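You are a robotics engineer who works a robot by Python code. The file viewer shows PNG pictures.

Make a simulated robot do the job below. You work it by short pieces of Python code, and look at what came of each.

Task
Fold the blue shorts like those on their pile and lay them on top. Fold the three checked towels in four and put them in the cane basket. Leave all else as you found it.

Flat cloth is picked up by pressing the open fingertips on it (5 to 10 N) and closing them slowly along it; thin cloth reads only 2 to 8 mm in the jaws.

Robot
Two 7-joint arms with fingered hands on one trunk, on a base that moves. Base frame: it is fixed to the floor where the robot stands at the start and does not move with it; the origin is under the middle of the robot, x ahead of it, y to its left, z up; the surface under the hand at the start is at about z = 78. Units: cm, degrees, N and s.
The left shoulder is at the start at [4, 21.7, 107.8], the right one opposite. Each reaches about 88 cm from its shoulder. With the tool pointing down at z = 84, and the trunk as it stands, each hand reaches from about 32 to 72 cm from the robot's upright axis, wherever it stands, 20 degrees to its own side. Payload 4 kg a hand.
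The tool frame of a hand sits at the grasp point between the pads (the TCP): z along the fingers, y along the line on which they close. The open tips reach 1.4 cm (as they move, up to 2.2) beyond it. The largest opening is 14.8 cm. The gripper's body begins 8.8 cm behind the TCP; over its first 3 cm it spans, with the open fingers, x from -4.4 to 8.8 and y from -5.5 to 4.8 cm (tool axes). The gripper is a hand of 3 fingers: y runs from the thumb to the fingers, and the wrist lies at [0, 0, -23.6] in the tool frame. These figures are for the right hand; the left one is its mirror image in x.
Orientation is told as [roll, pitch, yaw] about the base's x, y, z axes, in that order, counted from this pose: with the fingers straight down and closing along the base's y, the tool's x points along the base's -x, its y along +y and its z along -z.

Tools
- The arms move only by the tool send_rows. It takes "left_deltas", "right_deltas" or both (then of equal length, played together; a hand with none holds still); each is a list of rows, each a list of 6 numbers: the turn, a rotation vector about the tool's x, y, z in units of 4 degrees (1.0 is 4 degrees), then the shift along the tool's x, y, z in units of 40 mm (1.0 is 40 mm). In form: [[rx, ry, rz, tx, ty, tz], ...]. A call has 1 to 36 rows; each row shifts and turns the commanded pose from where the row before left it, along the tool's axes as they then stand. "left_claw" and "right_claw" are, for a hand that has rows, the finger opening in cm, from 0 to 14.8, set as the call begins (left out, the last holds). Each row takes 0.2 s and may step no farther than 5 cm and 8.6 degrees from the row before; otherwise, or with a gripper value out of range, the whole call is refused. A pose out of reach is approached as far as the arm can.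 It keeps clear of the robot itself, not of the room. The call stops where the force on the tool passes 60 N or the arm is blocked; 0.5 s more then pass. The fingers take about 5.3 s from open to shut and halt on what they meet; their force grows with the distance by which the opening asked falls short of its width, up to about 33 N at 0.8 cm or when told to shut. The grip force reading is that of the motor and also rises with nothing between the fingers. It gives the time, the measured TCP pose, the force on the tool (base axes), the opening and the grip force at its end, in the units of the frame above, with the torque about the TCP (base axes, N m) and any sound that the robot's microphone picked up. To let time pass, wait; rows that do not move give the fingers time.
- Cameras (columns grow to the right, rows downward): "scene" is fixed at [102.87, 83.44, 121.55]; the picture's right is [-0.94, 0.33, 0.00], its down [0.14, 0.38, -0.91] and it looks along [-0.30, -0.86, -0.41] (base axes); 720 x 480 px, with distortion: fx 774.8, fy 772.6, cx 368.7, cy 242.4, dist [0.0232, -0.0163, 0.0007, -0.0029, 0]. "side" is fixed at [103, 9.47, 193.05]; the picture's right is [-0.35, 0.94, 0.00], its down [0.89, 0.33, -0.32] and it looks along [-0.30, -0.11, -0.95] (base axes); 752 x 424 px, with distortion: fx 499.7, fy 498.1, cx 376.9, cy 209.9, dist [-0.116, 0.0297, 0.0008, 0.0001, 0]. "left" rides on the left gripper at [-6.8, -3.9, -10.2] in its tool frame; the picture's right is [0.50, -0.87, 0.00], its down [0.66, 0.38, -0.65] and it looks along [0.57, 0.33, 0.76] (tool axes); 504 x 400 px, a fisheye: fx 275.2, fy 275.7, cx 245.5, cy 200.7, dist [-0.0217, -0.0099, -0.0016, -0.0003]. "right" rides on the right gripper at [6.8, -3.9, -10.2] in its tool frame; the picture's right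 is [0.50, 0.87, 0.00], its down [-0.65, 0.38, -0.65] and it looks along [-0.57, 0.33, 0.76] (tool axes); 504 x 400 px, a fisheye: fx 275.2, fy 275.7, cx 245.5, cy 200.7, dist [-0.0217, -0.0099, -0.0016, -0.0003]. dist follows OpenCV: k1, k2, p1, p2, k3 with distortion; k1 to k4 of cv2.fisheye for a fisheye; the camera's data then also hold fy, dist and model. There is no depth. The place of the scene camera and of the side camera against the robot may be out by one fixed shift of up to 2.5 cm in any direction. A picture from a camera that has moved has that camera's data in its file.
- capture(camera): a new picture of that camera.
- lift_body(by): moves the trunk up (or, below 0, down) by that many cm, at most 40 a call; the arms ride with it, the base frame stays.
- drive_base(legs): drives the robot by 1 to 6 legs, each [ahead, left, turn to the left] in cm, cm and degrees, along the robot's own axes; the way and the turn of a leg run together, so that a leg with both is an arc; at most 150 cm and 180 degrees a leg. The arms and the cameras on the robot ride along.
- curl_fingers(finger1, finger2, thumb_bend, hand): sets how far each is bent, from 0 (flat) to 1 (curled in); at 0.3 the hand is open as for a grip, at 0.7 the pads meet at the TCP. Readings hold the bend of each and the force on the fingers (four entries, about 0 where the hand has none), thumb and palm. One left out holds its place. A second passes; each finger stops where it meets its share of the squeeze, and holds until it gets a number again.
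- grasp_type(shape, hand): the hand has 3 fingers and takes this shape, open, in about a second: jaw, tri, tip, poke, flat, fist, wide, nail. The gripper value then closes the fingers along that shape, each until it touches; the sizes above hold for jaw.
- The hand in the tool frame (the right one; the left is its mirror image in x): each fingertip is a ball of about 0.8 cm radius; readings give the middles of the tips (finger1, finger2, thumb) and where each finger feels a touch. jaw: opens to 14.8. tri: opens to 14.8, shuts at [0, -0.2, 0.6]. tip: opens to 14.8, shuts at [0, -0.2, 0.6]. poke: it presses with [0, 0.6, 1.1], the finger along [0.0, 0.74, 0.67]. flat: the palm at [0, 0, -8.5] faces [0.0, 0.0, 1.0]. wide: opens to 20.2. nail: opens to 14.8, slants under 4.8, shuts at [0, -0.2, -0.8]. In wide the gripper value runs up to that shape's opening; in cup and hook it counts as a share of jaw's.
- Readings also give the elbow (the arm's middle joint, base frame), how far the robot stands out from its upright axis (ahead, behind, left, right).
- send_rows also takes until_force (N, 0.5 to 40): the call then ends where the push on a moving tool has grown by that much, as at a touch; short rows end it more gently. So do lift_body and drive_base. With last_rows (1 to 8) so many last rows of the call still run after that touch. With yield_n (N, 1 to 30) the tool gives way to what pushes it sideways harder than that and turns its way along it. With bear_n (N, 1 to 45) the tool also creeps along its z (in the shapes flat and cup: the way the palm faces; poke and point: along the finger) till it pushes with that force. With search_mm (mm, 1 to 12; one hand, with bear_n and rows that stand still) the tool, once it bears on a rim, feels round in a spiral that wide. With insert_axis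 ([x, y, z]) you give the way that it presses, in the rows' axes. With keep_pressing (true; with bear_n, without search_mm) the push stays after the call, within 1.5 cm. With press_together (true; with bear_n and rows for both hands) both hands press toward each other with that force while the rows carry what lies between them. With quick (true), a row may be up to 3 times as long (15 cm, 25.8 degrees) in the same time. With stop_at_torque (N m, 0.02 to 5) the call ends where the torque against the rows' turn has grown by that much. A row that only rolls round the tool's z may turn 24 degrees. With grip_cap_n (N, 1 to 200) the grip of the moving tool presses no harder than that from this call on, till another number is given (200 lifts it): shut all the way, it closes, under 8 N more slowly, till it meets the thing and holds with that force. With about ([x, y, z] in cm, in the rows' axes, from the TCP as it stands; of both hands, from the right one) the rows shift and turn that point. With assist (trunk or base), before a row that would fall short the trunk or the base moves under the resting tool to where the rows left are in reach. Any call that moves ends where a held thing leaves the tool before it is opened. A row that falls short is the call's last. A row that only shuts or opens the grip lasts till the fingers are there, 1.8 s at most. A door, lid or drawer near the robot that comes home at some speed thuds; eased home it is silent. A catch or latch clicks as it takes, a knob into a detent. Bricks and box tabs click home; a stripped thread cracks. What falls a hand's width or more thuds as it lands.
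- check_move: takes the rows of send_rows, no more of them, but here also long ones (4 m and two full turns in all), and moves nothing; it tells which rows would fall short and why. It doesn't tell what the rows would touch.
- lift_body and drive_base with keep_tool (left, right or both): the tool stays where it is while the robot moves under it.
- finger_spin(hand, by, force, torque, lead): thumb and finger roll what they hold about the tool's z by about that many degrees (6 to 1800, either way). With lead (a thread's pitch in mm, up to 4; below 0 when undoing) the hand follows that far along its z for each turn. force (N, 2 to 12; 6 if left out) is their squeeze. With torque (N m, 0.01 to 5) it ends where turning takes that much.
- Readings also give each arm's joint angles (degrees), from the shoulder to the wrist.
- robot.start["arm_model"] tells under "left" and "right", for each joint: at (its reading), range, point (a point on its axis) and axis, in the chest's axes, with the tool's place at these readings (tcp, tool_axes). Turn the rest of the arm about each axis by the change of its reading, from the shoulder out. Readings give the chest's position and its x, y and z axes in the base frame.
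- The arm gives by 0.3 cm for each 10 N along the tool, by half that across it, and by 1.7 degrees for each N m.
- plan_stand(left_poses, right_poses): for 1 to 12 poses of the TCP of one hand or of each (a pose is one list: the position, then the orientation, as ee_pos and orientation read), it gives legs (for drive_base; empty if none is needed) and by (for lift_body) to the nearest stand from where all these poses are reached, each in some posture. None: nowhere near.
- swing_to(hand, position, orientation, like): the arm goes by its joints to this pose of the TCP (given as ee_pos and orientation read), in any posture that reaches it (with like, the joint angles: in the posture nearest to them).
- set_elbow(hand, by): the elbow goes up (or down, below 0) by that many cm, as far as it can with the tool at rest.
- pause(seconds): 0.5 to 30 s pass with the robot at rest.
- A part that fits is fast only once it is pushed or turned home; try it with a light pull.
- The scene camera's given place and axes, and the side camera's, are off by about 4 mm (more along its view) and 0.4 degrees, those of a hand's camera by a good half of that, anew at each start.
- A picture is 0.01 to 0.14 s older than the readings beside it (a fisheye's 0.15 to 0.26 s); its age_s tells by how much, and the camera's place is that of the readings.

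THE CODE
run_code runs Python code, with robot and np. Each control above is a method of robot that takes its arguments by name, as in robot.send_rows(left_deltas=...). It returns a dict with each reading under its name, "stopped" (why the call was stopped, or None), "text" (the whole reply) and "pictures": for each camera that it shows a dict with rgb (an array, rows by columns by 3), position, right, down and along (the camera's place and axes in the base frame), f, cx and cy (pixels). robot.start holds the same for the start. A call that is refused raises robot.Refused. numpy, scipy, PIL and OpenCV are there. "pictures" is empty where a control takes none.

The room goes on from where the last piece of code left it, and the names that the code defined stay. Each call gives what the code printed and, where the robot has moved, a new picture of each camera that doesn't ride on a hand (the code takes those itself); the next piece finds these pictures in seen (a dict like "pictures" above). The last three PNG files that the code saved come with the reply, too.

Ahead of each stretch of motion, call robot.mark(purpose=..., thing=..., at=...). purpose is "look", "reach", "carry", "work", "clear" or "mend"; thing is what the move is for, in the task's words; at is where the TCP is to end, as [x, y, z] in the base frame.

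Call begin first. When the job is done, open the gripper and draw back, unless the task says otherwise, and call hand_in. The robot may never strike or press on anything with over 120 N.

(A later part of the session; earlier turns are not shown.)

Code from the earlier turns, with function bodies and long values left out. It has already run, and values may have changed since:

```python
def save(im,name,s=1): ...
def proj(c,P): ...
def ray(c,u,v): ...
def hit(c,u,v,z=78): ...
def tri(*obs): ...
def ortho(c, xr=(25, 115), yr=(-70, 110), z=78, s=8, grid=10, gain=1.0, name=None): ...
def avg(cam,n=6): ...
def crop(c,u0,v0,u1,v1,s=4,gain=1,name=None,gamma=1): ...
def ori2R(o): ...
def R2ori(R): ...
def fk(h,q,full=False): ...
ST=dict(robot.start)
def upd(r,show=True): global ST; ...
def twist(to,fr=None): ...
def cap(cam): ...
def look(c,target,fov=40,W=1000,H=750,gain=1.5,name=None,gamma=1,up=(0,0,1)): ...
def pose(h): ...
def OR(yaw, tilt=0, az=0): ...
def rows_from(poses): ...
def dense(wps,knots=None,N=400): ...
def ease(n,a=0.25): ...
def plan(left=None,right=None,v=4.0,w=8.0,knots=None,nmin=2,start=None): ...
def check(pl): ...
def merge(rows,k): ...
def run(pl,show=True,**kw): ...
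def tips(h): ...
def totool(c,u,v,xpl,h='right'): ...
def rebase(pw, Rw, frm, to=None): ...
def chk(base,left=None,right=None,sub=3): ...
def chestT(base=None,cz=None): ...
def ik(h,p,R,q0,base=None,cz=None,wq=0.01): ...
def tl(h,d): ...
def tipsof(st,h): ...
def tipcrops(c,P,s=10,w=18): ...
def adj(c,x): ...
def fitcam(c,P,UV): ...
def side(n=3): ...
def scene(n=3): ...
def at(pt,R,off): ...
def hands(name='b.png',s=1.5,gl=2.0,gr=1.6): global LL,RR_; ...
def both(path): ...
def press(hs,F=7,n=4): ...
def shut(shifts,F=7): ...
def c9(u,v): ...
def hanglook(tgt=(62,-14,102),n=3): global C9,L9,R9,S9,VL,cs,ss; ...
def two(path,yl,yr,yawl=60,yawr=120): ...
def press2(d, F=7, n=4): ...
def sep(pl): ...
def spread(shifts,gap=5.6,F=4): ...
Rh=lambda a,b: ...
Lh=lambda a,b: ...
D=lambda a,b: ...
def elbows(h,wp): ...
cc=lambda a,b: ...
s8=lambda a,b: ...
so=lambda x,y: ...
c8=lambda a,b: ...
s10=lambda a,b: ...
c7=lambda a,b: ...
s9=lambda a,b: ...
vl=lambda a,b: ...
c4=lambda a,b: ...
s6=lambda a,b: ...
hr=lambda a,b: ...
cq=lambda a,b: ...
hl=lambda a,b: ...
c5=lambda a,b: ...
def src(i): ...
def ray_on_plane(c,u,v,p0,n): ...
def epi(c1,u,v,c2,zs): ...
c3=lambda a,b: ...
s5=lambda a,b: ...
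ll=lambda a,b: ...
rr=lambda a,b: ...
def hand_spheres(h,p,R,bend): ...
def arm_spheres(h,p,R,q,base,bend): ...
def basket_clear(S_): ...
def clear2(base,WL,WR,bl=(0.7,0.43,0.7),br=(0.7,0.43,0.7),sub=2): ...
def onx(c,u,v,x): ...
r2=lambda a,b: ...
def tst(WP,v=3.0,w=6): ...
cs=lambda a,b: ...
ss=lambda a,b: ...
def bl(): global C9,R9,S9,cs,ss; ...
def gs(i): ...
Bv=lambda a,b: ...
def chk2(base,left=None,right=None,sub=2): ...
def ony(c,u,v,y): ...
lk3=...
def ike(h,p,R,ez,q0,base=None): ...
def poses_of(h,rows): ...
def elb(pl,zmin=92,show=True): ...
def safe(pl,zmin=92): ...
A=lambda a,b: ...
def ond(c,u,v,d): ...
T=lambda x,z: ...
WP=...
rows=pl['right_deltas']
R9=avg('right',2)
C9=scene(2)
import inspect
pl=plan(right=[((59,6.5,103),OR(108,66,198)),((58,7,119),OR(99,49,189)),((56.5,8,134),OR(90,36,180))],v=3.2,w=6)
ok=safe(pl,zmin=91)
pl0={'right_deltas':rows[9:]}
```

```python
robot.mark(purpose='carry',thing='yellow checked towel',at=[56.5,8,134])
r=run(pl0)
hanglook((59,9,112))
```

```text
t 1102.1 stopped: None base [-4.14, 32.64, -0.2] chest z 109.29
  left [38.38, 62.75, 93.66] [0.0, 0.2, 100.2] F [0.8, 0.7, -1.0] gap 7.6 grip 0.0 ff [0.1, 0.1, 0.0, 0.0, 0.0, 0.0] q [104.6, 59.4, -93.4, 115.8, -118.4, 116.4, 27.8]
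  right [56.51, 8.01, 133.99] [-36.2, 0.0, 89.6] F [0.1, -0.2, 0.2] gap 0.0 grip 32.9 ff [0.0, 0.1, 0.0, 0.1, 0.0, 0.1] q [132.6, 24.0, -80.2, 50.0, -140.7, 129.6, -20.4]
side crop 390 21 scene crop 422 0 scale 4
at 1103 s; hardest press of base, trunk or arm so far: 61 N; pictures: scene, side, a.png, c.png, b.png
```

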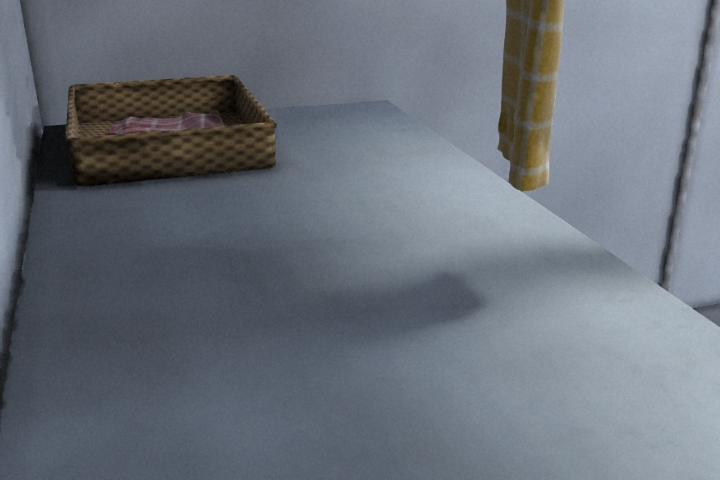

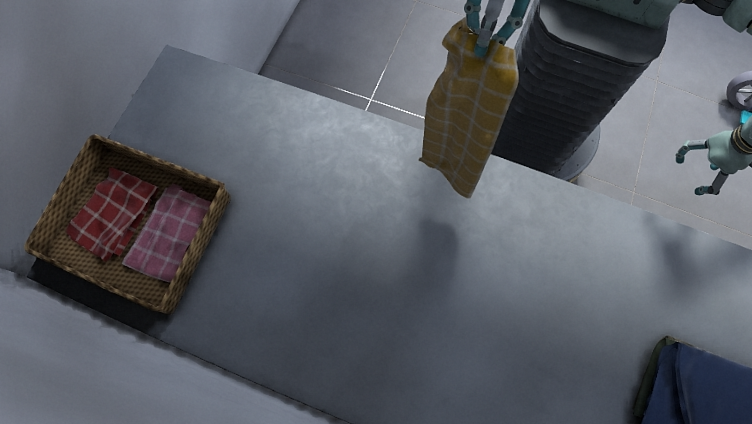

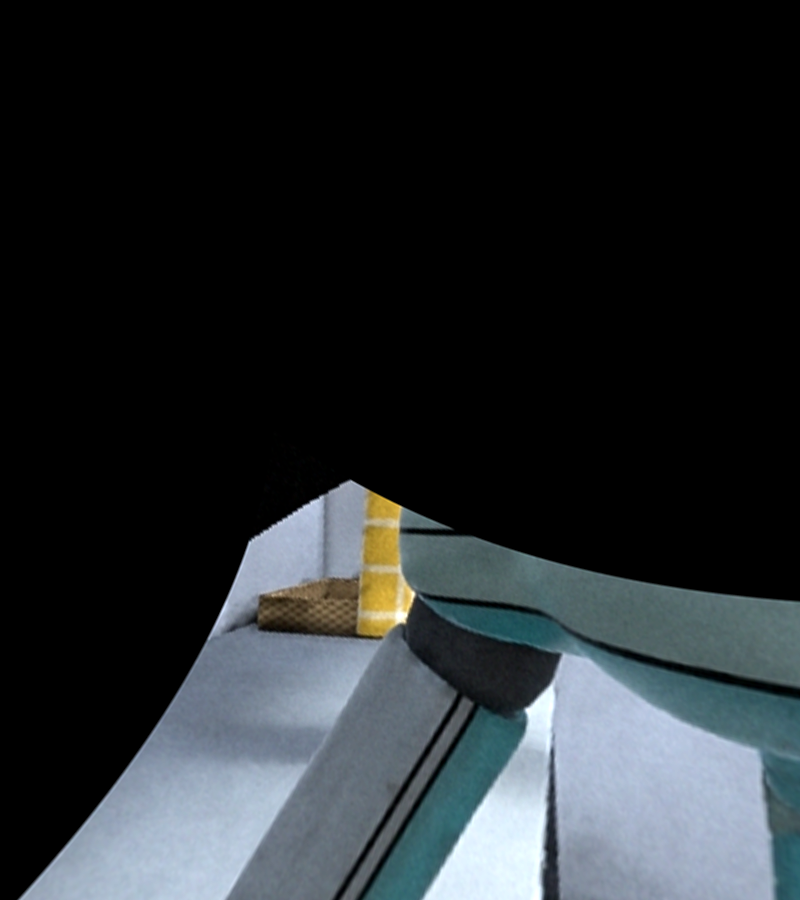

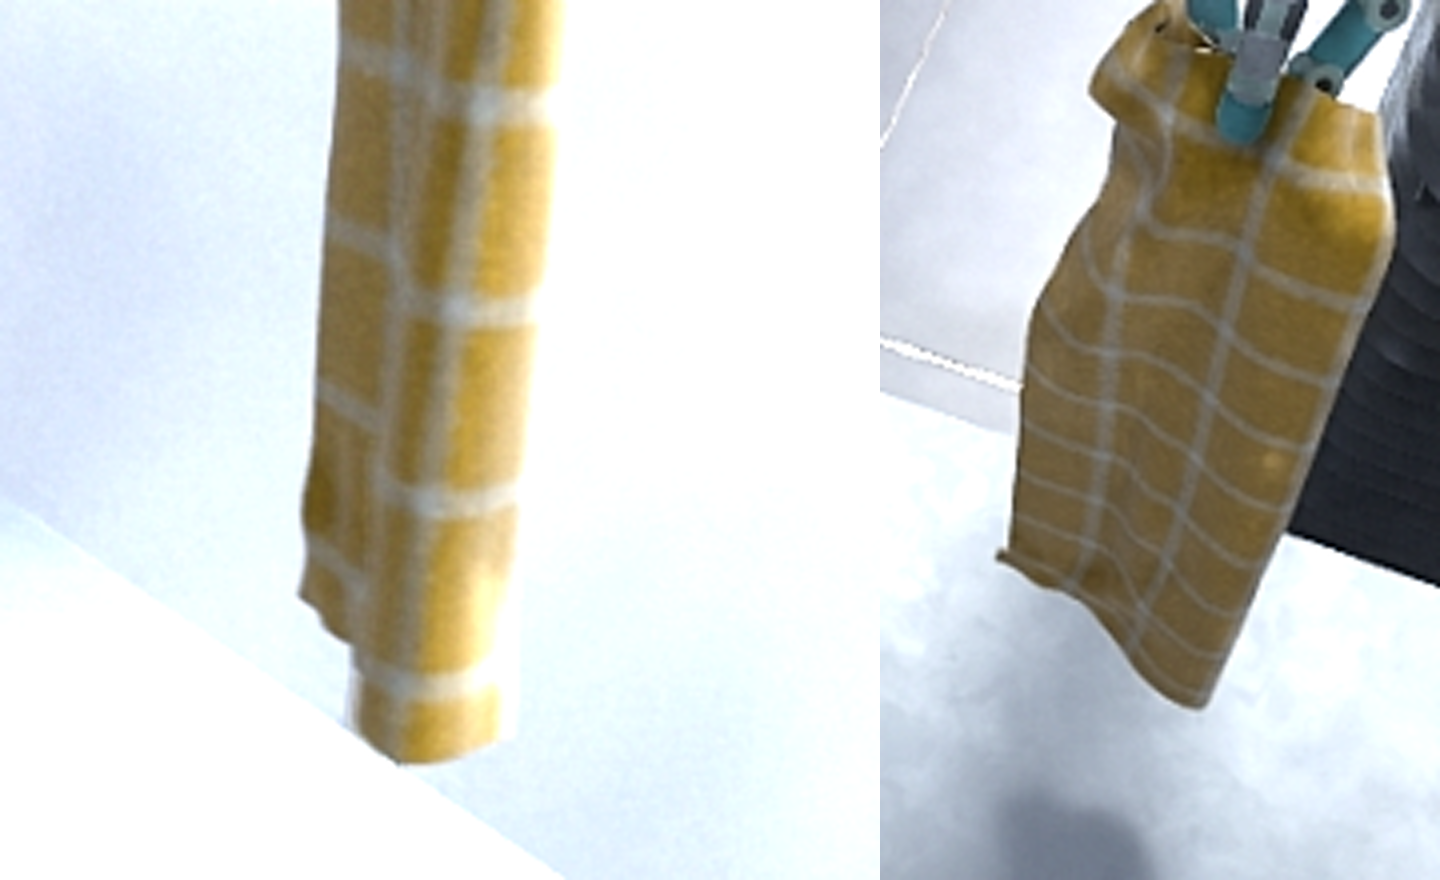

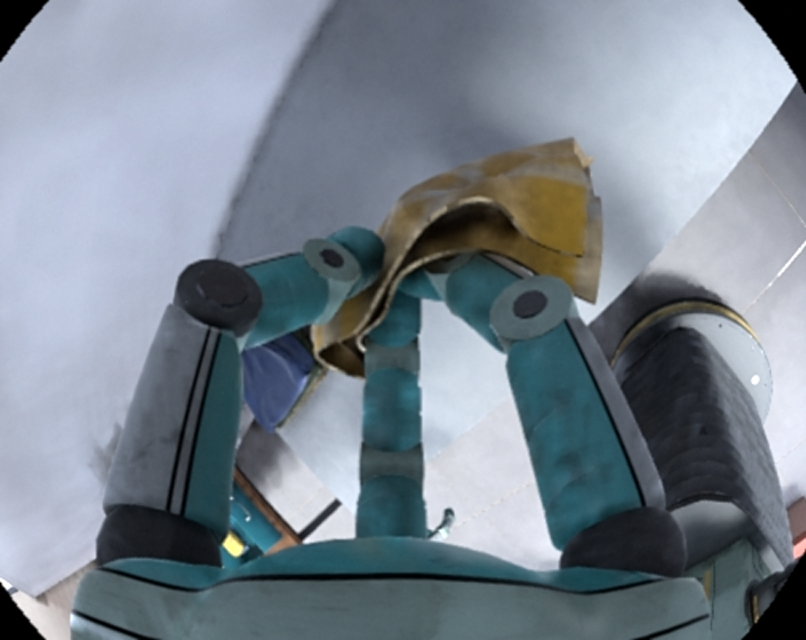

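```python
print('corner -y',tri(cs(300,597),ss(998,555)))
print('corner +y',tri(cs(440,763),ss(1200,708)))
print('corner +y b',tri(cs(505,742),ss(1210,700)))
print('corner +y c',tri(cs(400,765),ss(1195,708)))
bl()
```

```text
corner -y (array([57.83,  2.27, 91.66]), [0.17540284021736324, 0.17540284021736066])
corner +y (array([61.59, 15.74, 91.12]), [0.5507534650941399, 0.5507534650941354])
corner +y b (array([60.62, 16.32, 91.61]), [1.0945566272216547, 1.0945566272216198])
corner +y c (array([62.1 , 15.31, 91.11]), [0.13470742091996354, 0.13470742091998147])
at 1106 s; hardest press of base, trunk or arm so far: 61 N; pictures: c.png, b.png, a.png
```

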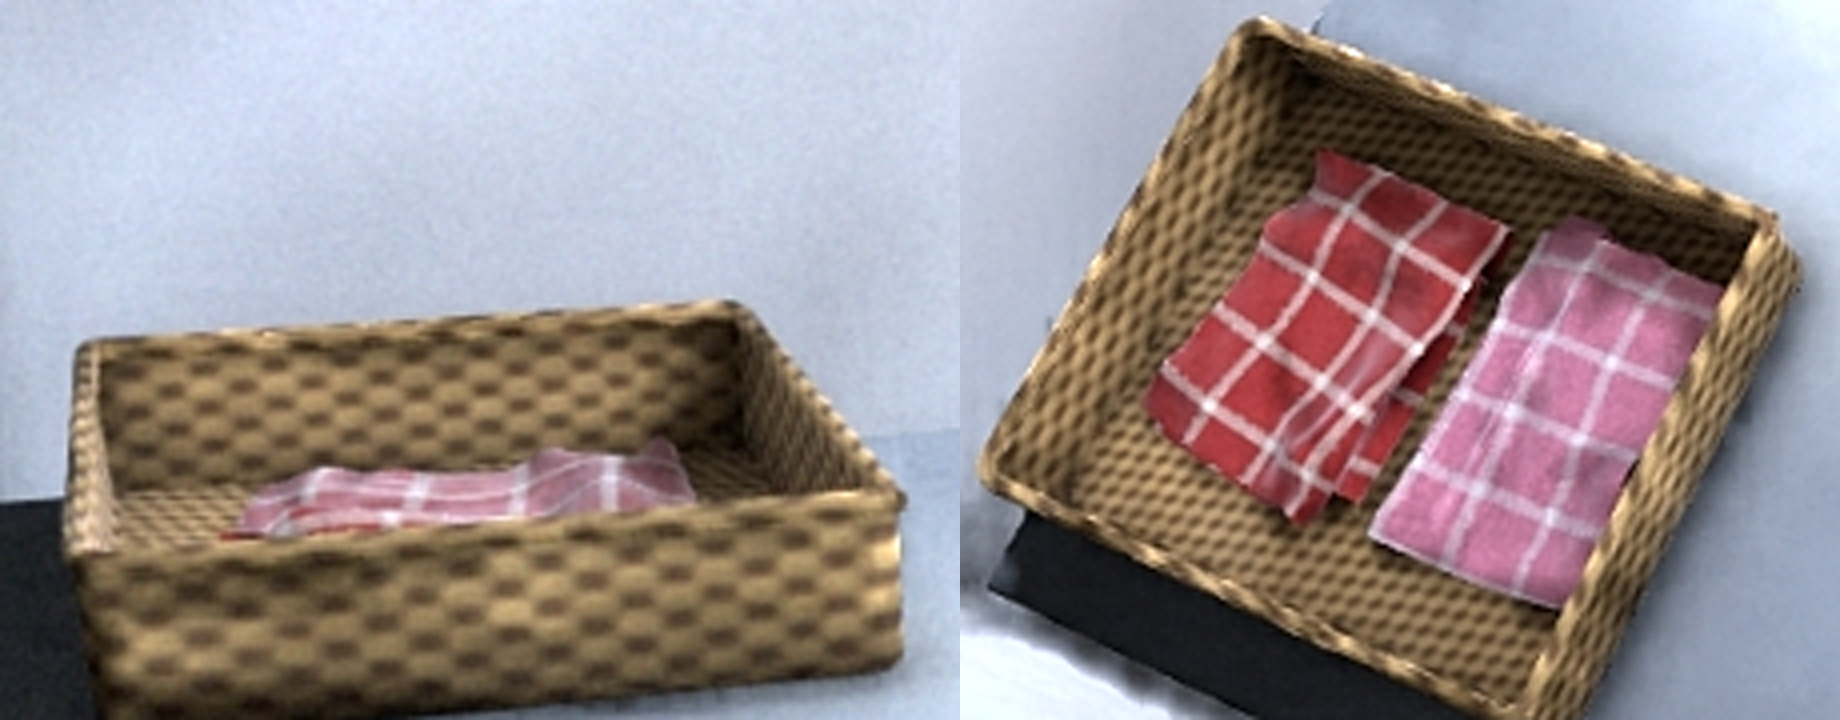

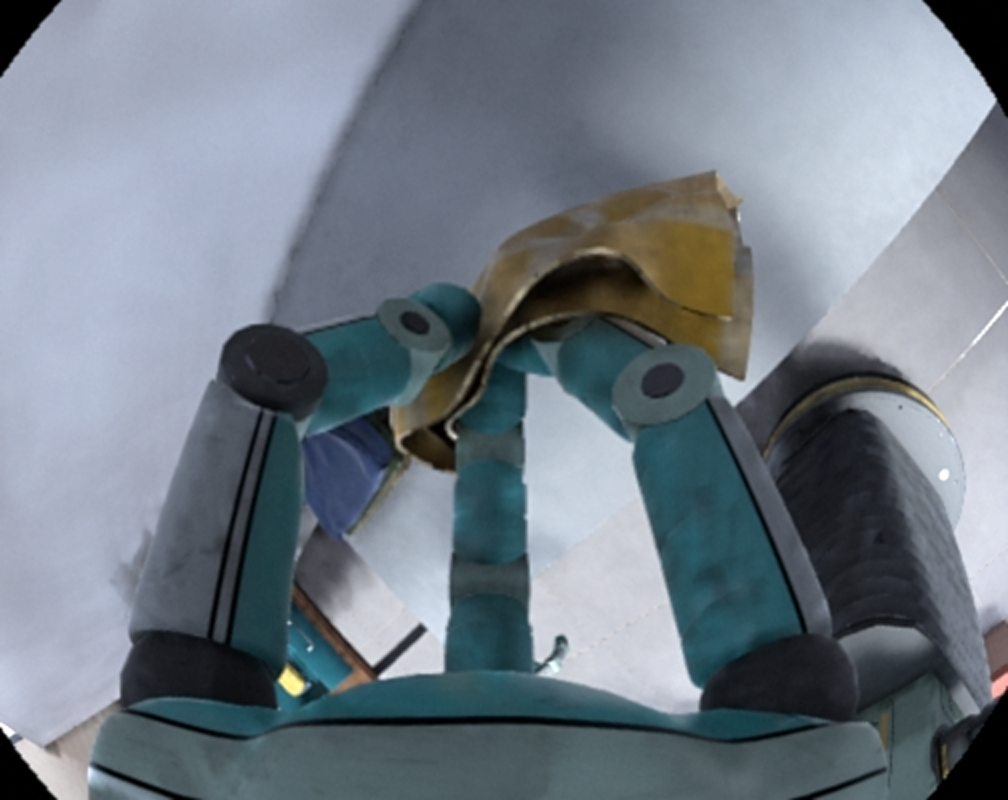

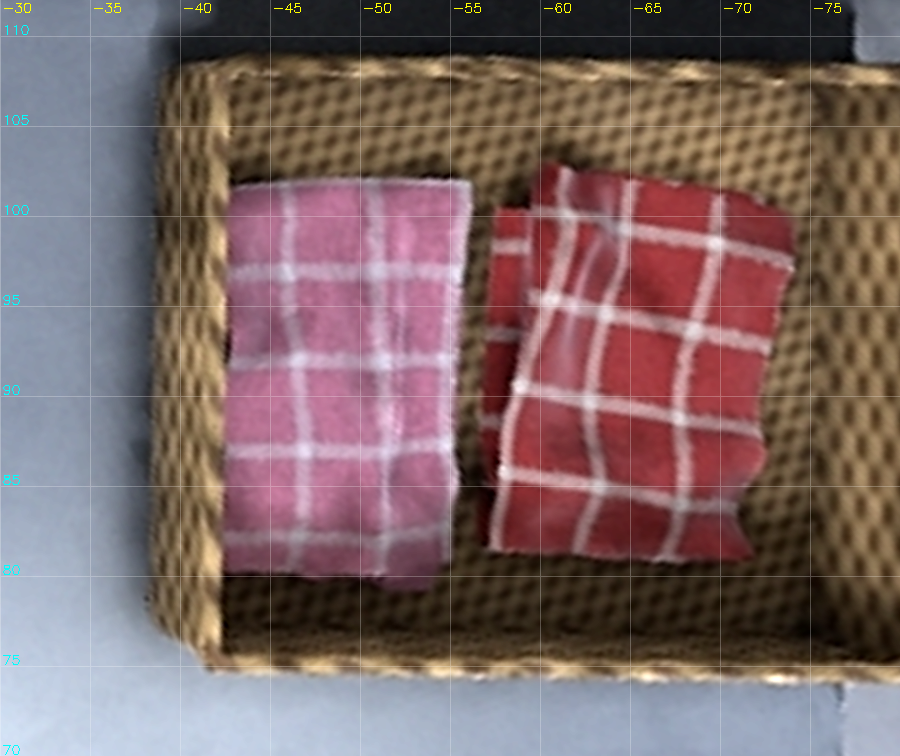

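```python
robot.mark(purpose='carry',thing='yellow checked towel',at=[80.8,-49.5,134])
r=upd(robot.drive_base(legs=[twist((20.3,-24.8,0))]))
bl()
```

```text
t 1114.2 stopped: stopped in leg 1: the robot was blocked (the scanner: something stands in the base's way); the commanded pose is now the measured one base [20.96, -22.04, 2.5] chest z 109.29
  left [62.67, 9.4, 93.67] [0.0, 0.1, 102.3] F [0.9, 0.3, -0.6] gap 7.6 grip 0.1 ff [0.0, 0.0, 0.0, 0.0, 0.0, 0.1] q [104.5, 59.4, -93.4, 115.8, -118.4, 116.4, 27.8]
  right [82.74, -44.67, 134.0] [-36.2, 0.0, 91.7] F [0.6, 0.7, -0.2] gap 0.0 grip 33.4 ff [0.0, 0.0, 0.1, 0.0, 0.0, 0.1] q [132.5, 24.0, -80.1, 49.9, -140.7, 129.6, -20.4]
at 1115 s; hardest press of base, trunk or arm so far: 61 N; pictures: scene, side, c.png, b.png, a.png
```

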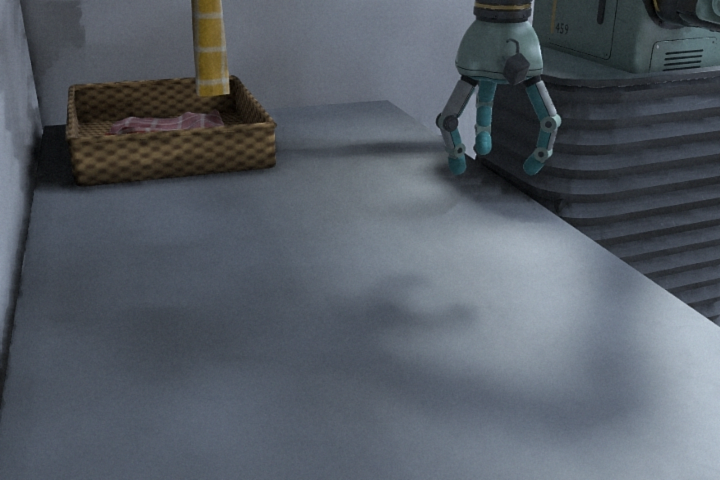

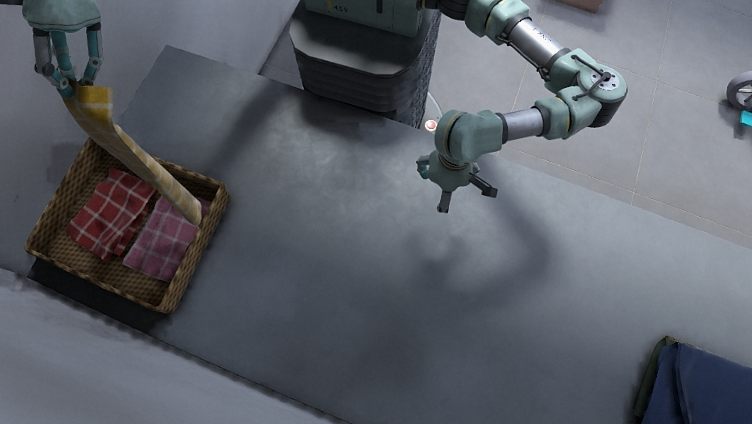

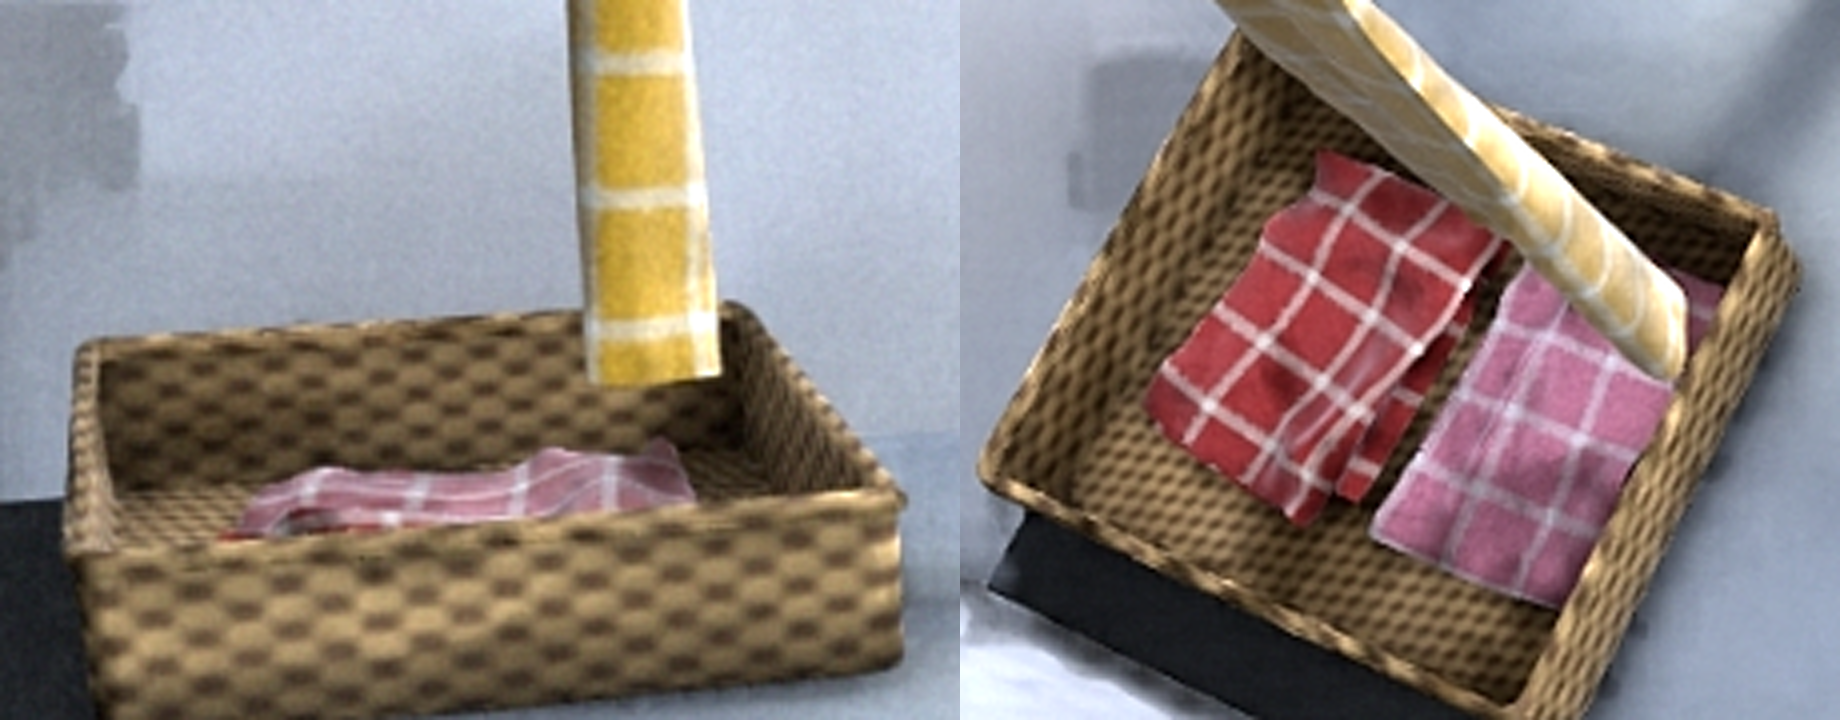

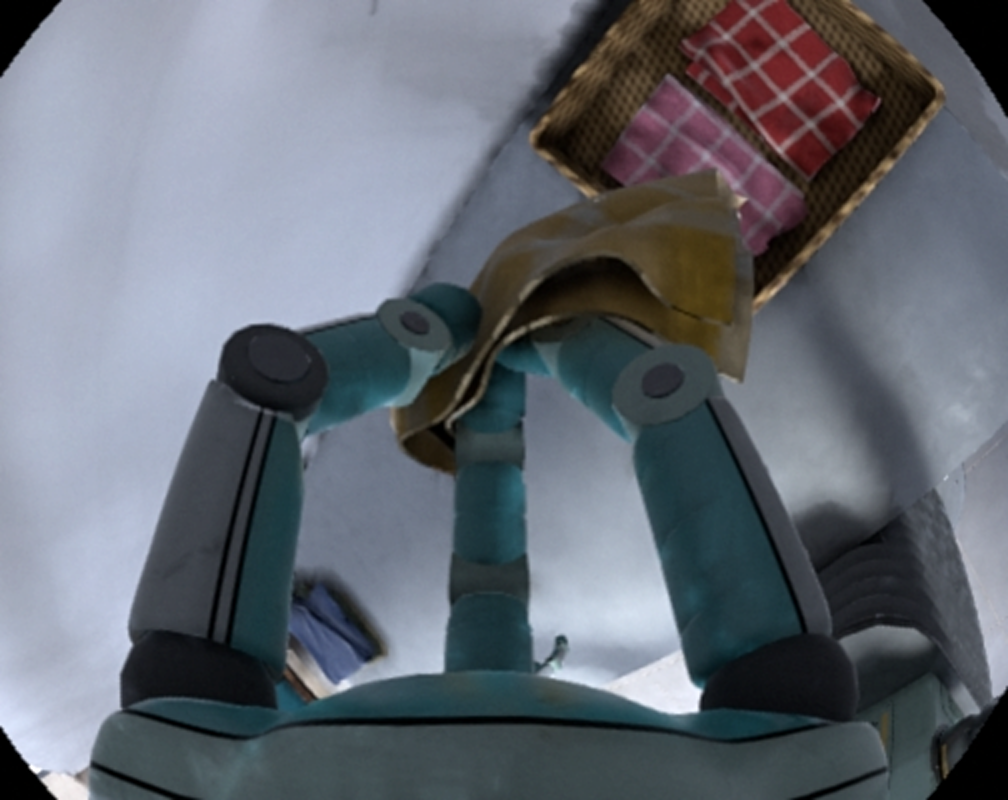

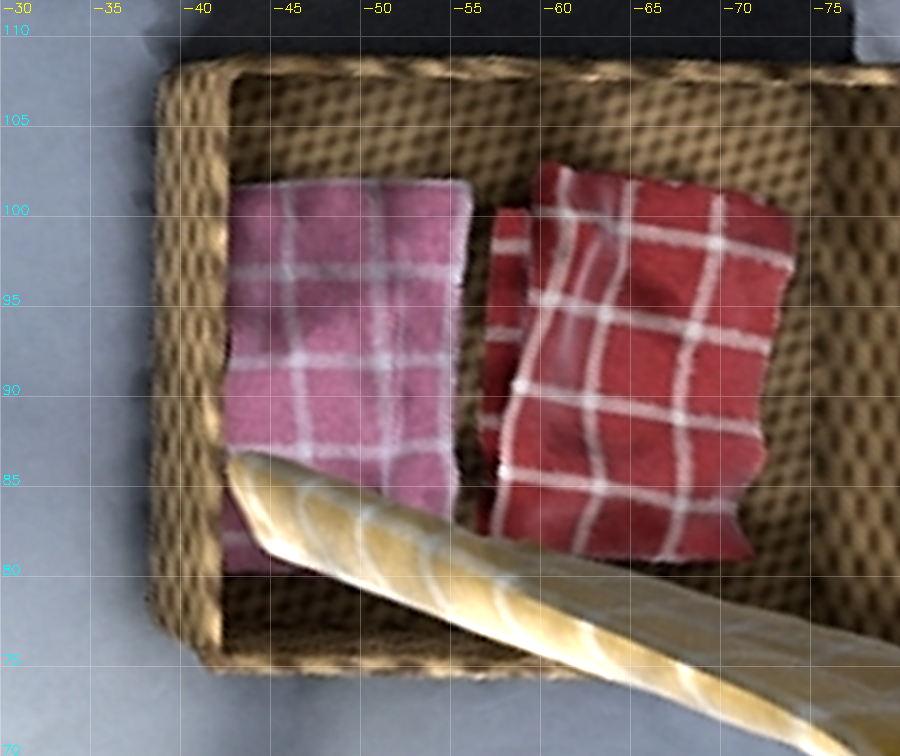

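```python
print('front',tri(cs(592,381),ss(1668,386)))
print('back',tri(cs(719,374),ss(1688,298)))
L9=avg('left',3)
look(L9,(85,-42,92),50,W=900,H=800,gain=1.6,name='a.png');
S9=side(4);look(S9,(85,-42,98),24,W=900,H=800,gain=1.7,name='b.png',up=(1,0,0));
```

```text
front (array([ 88.8 , -37.07,  91.86]), [0.14414253287466908, 0.14414253287464657])
back (array([ 83.77, -38.5 ,  91.42]), [0.22710396140223993, 0.22710396140224023])
at 1118 s; hardest press of base, trunk or arm so far: 61 N; pictures: a.png, b.png
```

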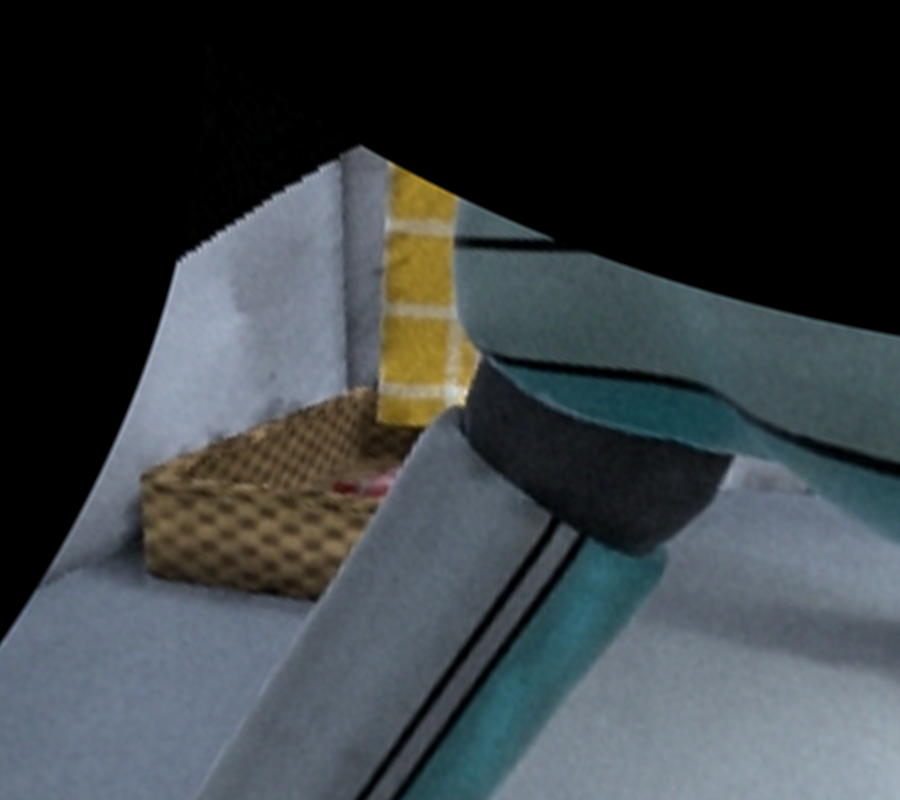

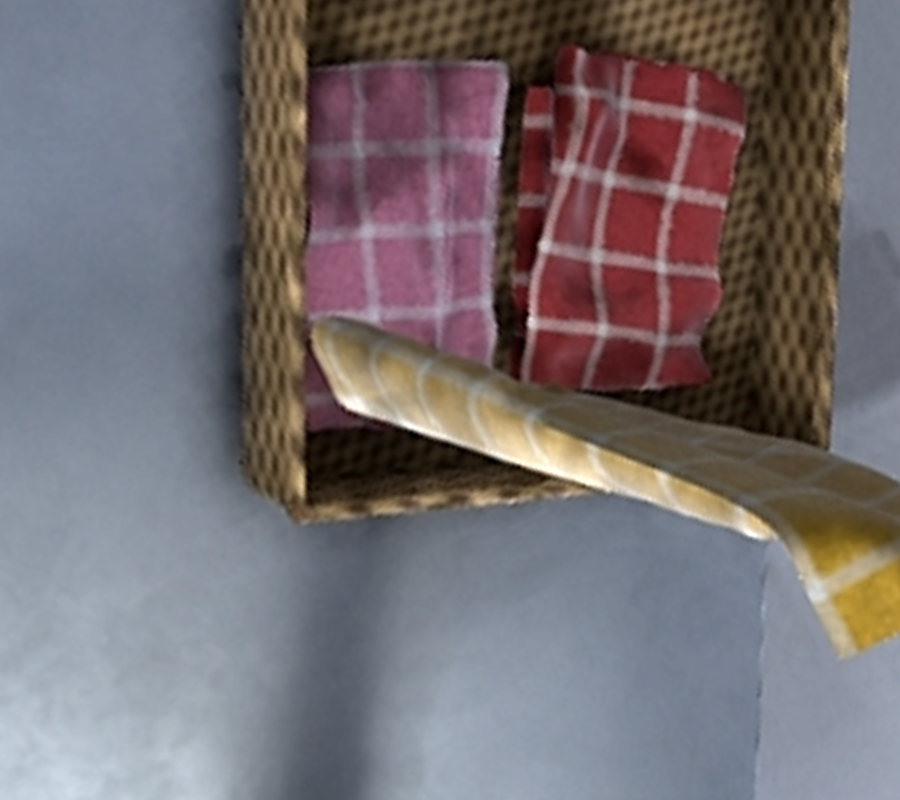

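```python
def O2(lean,yaw=0): return OR(90+yaw,lean,180+yaw)
W1=[((80.3,-49.8,130.8),O2(36,10)),((78.6,-50.9,125.5),O2(35,15)),((78.3,-50.9,122.6),O2(34,15)),((82.5,-50.4,120.5),O2(35,13)),((89,-49.7,115.2),O2(39,8))]
W2=[((97,-49,105.7),O2(44,2)),((101,-48.9,101.6),O2(46)),((104,-48.9,98.4),O2(47.5))]
W3=[((99,-48.9,98.5),O2(44)),((92.5,-48.9,95.8),O2(38)),((87,-48.9,90),O2(31)),((84.7,-48.9,86.2),O2(29))]
pl=plan(right=W1,v=2.2,w=4);print(len(pl['right_deltas']),safe(pl))
pa=plan(right=W1+W2+W3,v=4.5,w=8);print(len(pa['right_deltas']))
pa=plan(right=W1+W2,v=4.5,w=8);print(len(pa['right_deltas']),safe(pa))
```

```text
every row is in reach
right elbow end [ 54.9 -64.5 118. ] lowest over table 118.0 q [ 105.   42.  -68.   76. -140.  108.   -8.]
19 True
24
every row is in reach
right elbow end [ 60.4 -56.1 107.7] lowest over table 107.7 q [  85.   27.  -62.   49. -149.   73.    3.]
15 True
at 1121 s; hardest press of base, trunk or arm so far: 61 N; pictures: scene, side
```

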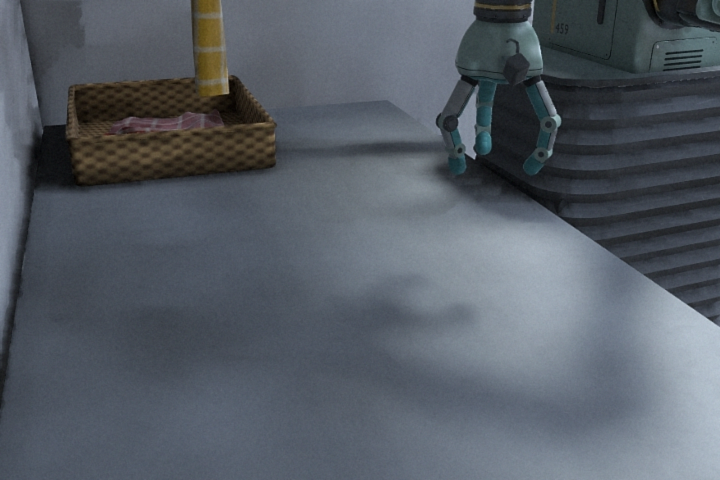

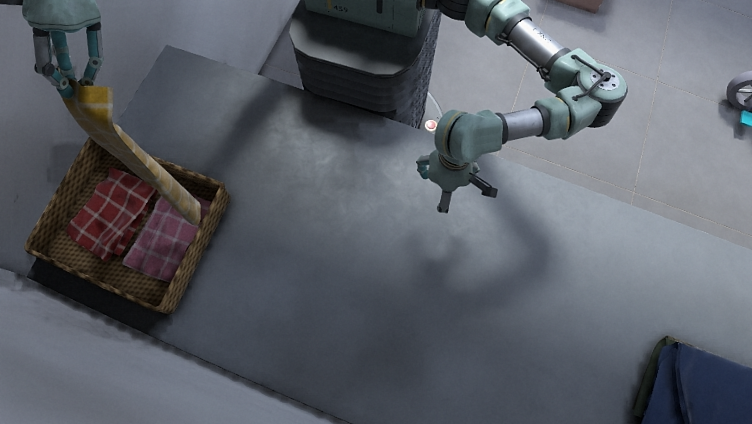

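```python
W1=[((80.6,-50.2,131.8),O2(36,10)),((78.8,-50.9,126),O2(35,15)),((78.3,-50.9,122.6),O2(34,15)),((82.5,-50.4,120.5),O2(35,13)),((89,-49.7,115.2),O2(39,8))]
pl=plan(right=W1,v=1.9,w=4)
if safe(pl):
    robot.mark(purpose='work',thing='yellow checked towel',at=[89,-49.7,115.2])
    r=run(pl)
    bl()
```

```text
every row is in reach
right elbow end [ 54.9 -64.5 118. ] lowest over table 118.0 q [ 105.   42.  -68.   76. -140.  108.   -8.]
t 1128.3 stopped: None base [20.95, -22.04, 2.5] chest z 109.28
  left [62.66, 9.36, 93.69] [0.0, 0.1, 102.3] F [1.1, 0.5, -0.2] gap 7.6 grip 0.1 ff [0.0, 0.1, 0.0, 0.0, 0.0, 0.1] q [104.6, 59.4, -93.4, 115.8, -118.4, 116.4, 27.8]
  right [88.96, -49.75, 115.16] [-39.0, -0.1, 98.2] F [1.2, 0.3, 1.3] gap 0.0 grip 33.0 ff [0.0, 0.1, 0.0, 0.0, 0.0, 0.0] q [105.5, 41.7, -68.3, 77.2, -139.6, 108.4, -7.4]
at 1129 s; hardest press of base, trunk or arm so far: 61 N; pictures: scene, side, c.png, b.png, a.png
```

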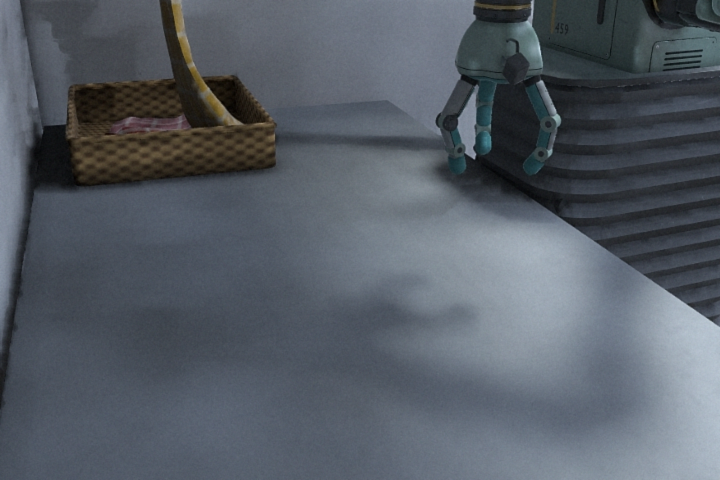

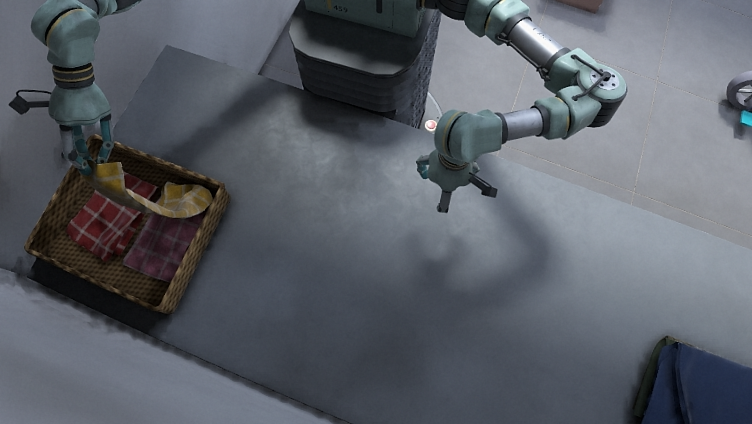

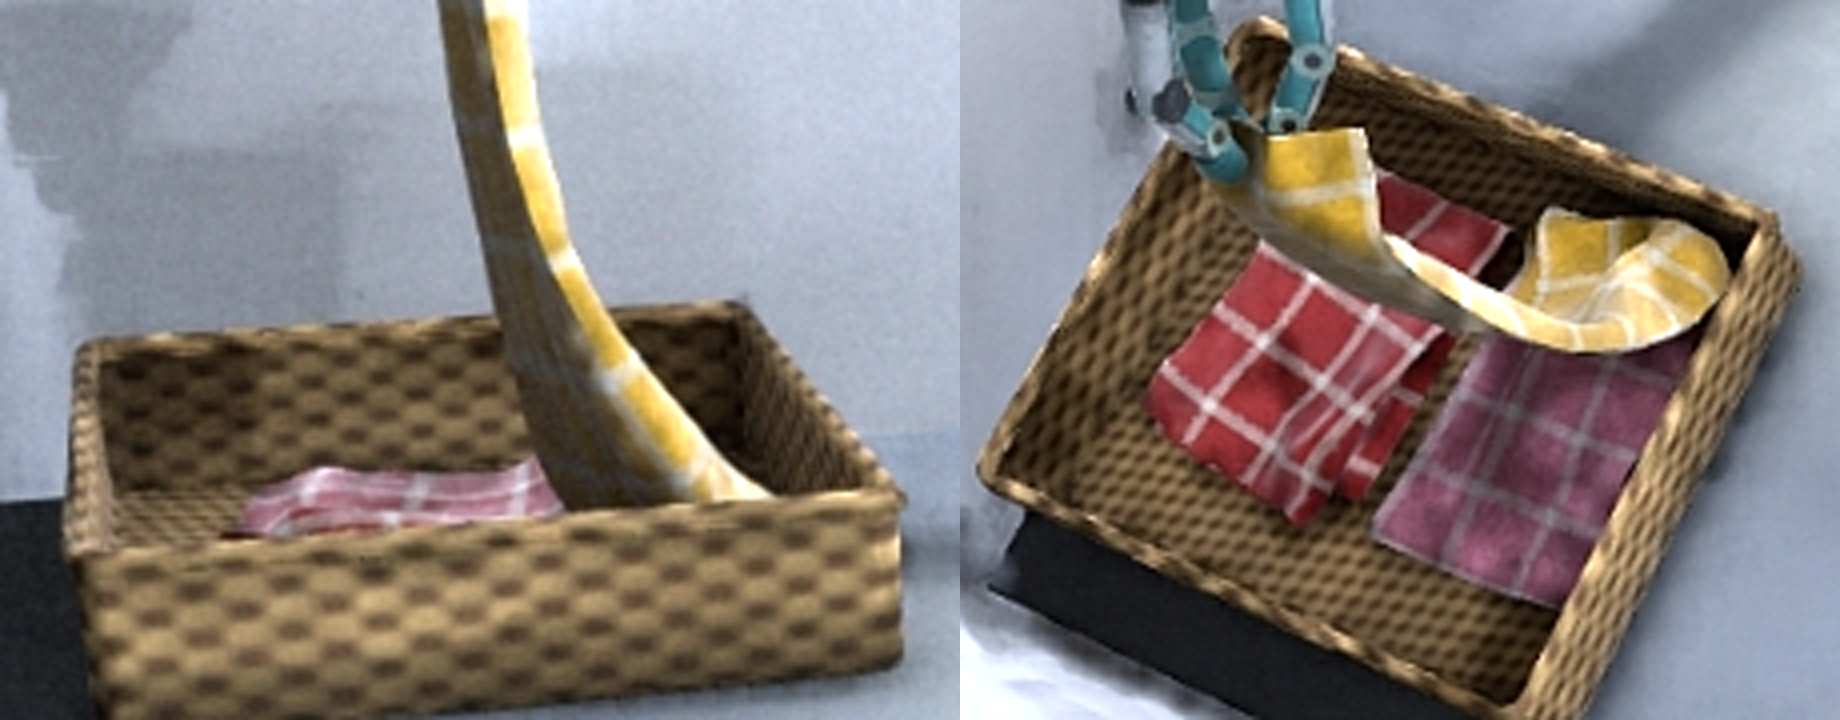

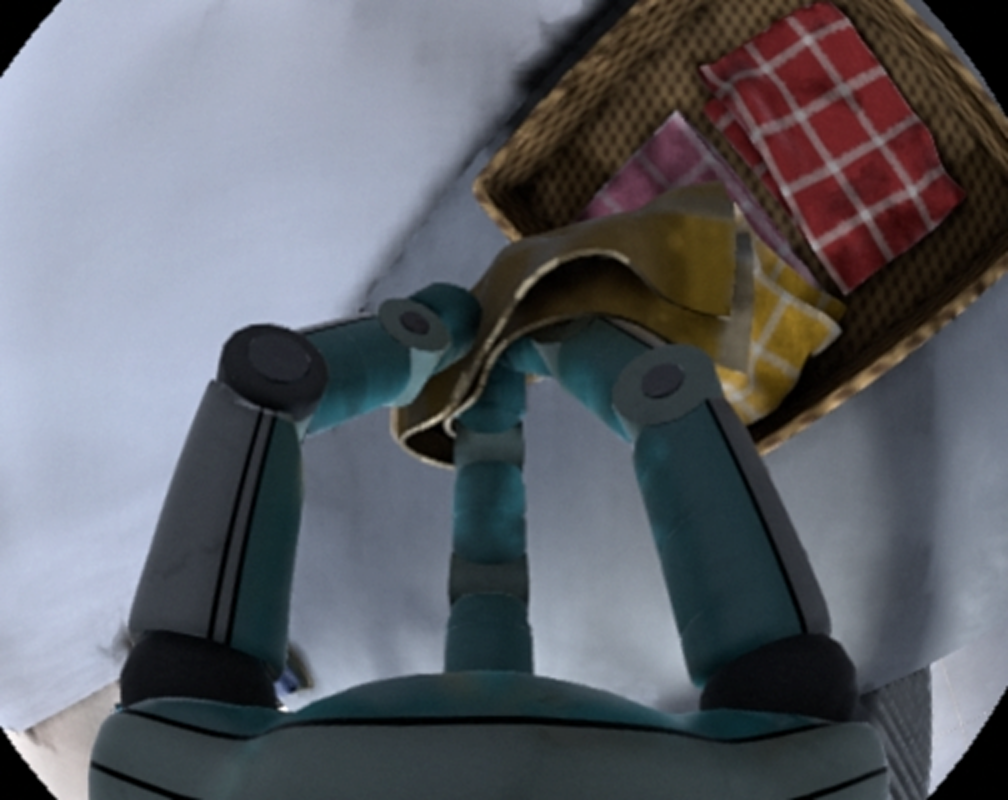

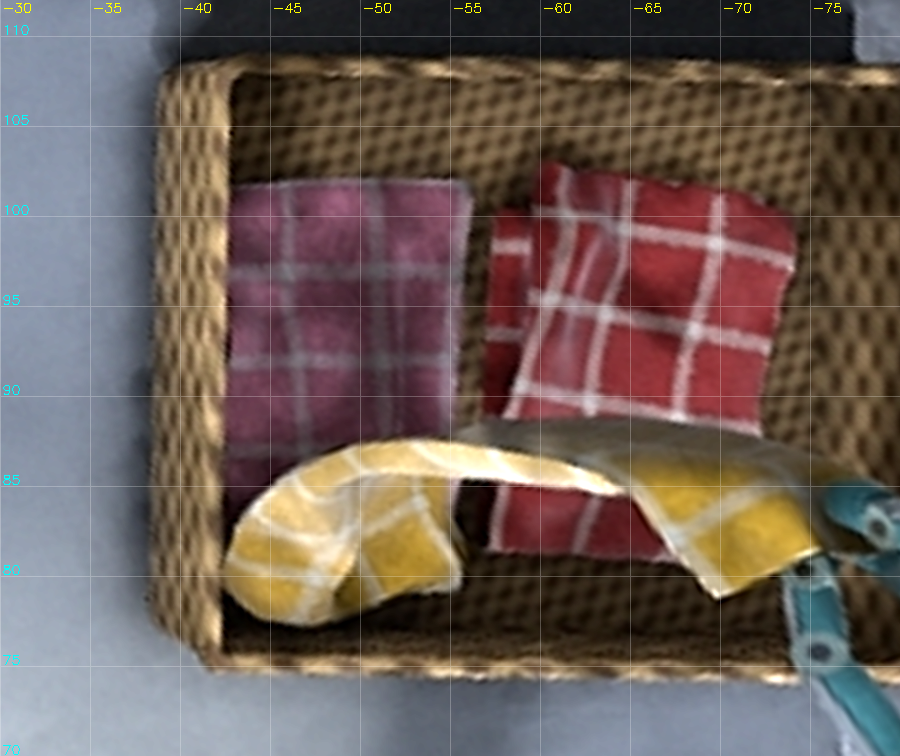

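```python
W2=[((96.5,-49.2,105.8),O2(44,2)),((100.3,-49,101.6),O2(46)),((103,-48.9,98.4),O2(47.5))]
pl=plan(right=W2,v=2.2,w=4)
if safe(pl):
    robot.mark(purpose='work',thing='yellow checked towel',at=[103,-48.9,98.4])
    r=run(pl)
    bl()
```

```text
every row is in reach
right elbow end [ 59.9 -57.3 107.3] lowest over table 107.3 q [  84.   29.  -63.   54. -150.   74.    5.]
t 1134.6 stopped: None base [20.95, -22.04, 2.5] chest z 109.28
  left [62.65, 9.36, 93.69] [0.0, 0.1, 102.3] F [1.1, 0.6, -0.3] gap 7.6 grip 0.1 ff [0.0, 0.0, 0.0, 0.0, 0.0, 0.0] q [104.6, 59.4, -93.4, 115.8, -118.4, 116.4, 27.8]
  right [103.04, -48.96, 98.33] [-47.4, 0.2, 89.8] F [1.0, 0.4, 1.0] gap 0.0 grip 32.7 ff [0.1, 0.1, 0.1, 0.0, 0.0, 0.0] q [85.6, 29.4, -66.5, 56.1, -147.7, 73.7, 8.0]
at 1135 s; hardest press of base, trunk or arm so far: 61 N; pictures: scene, side, c.png, b.png, a.png
```

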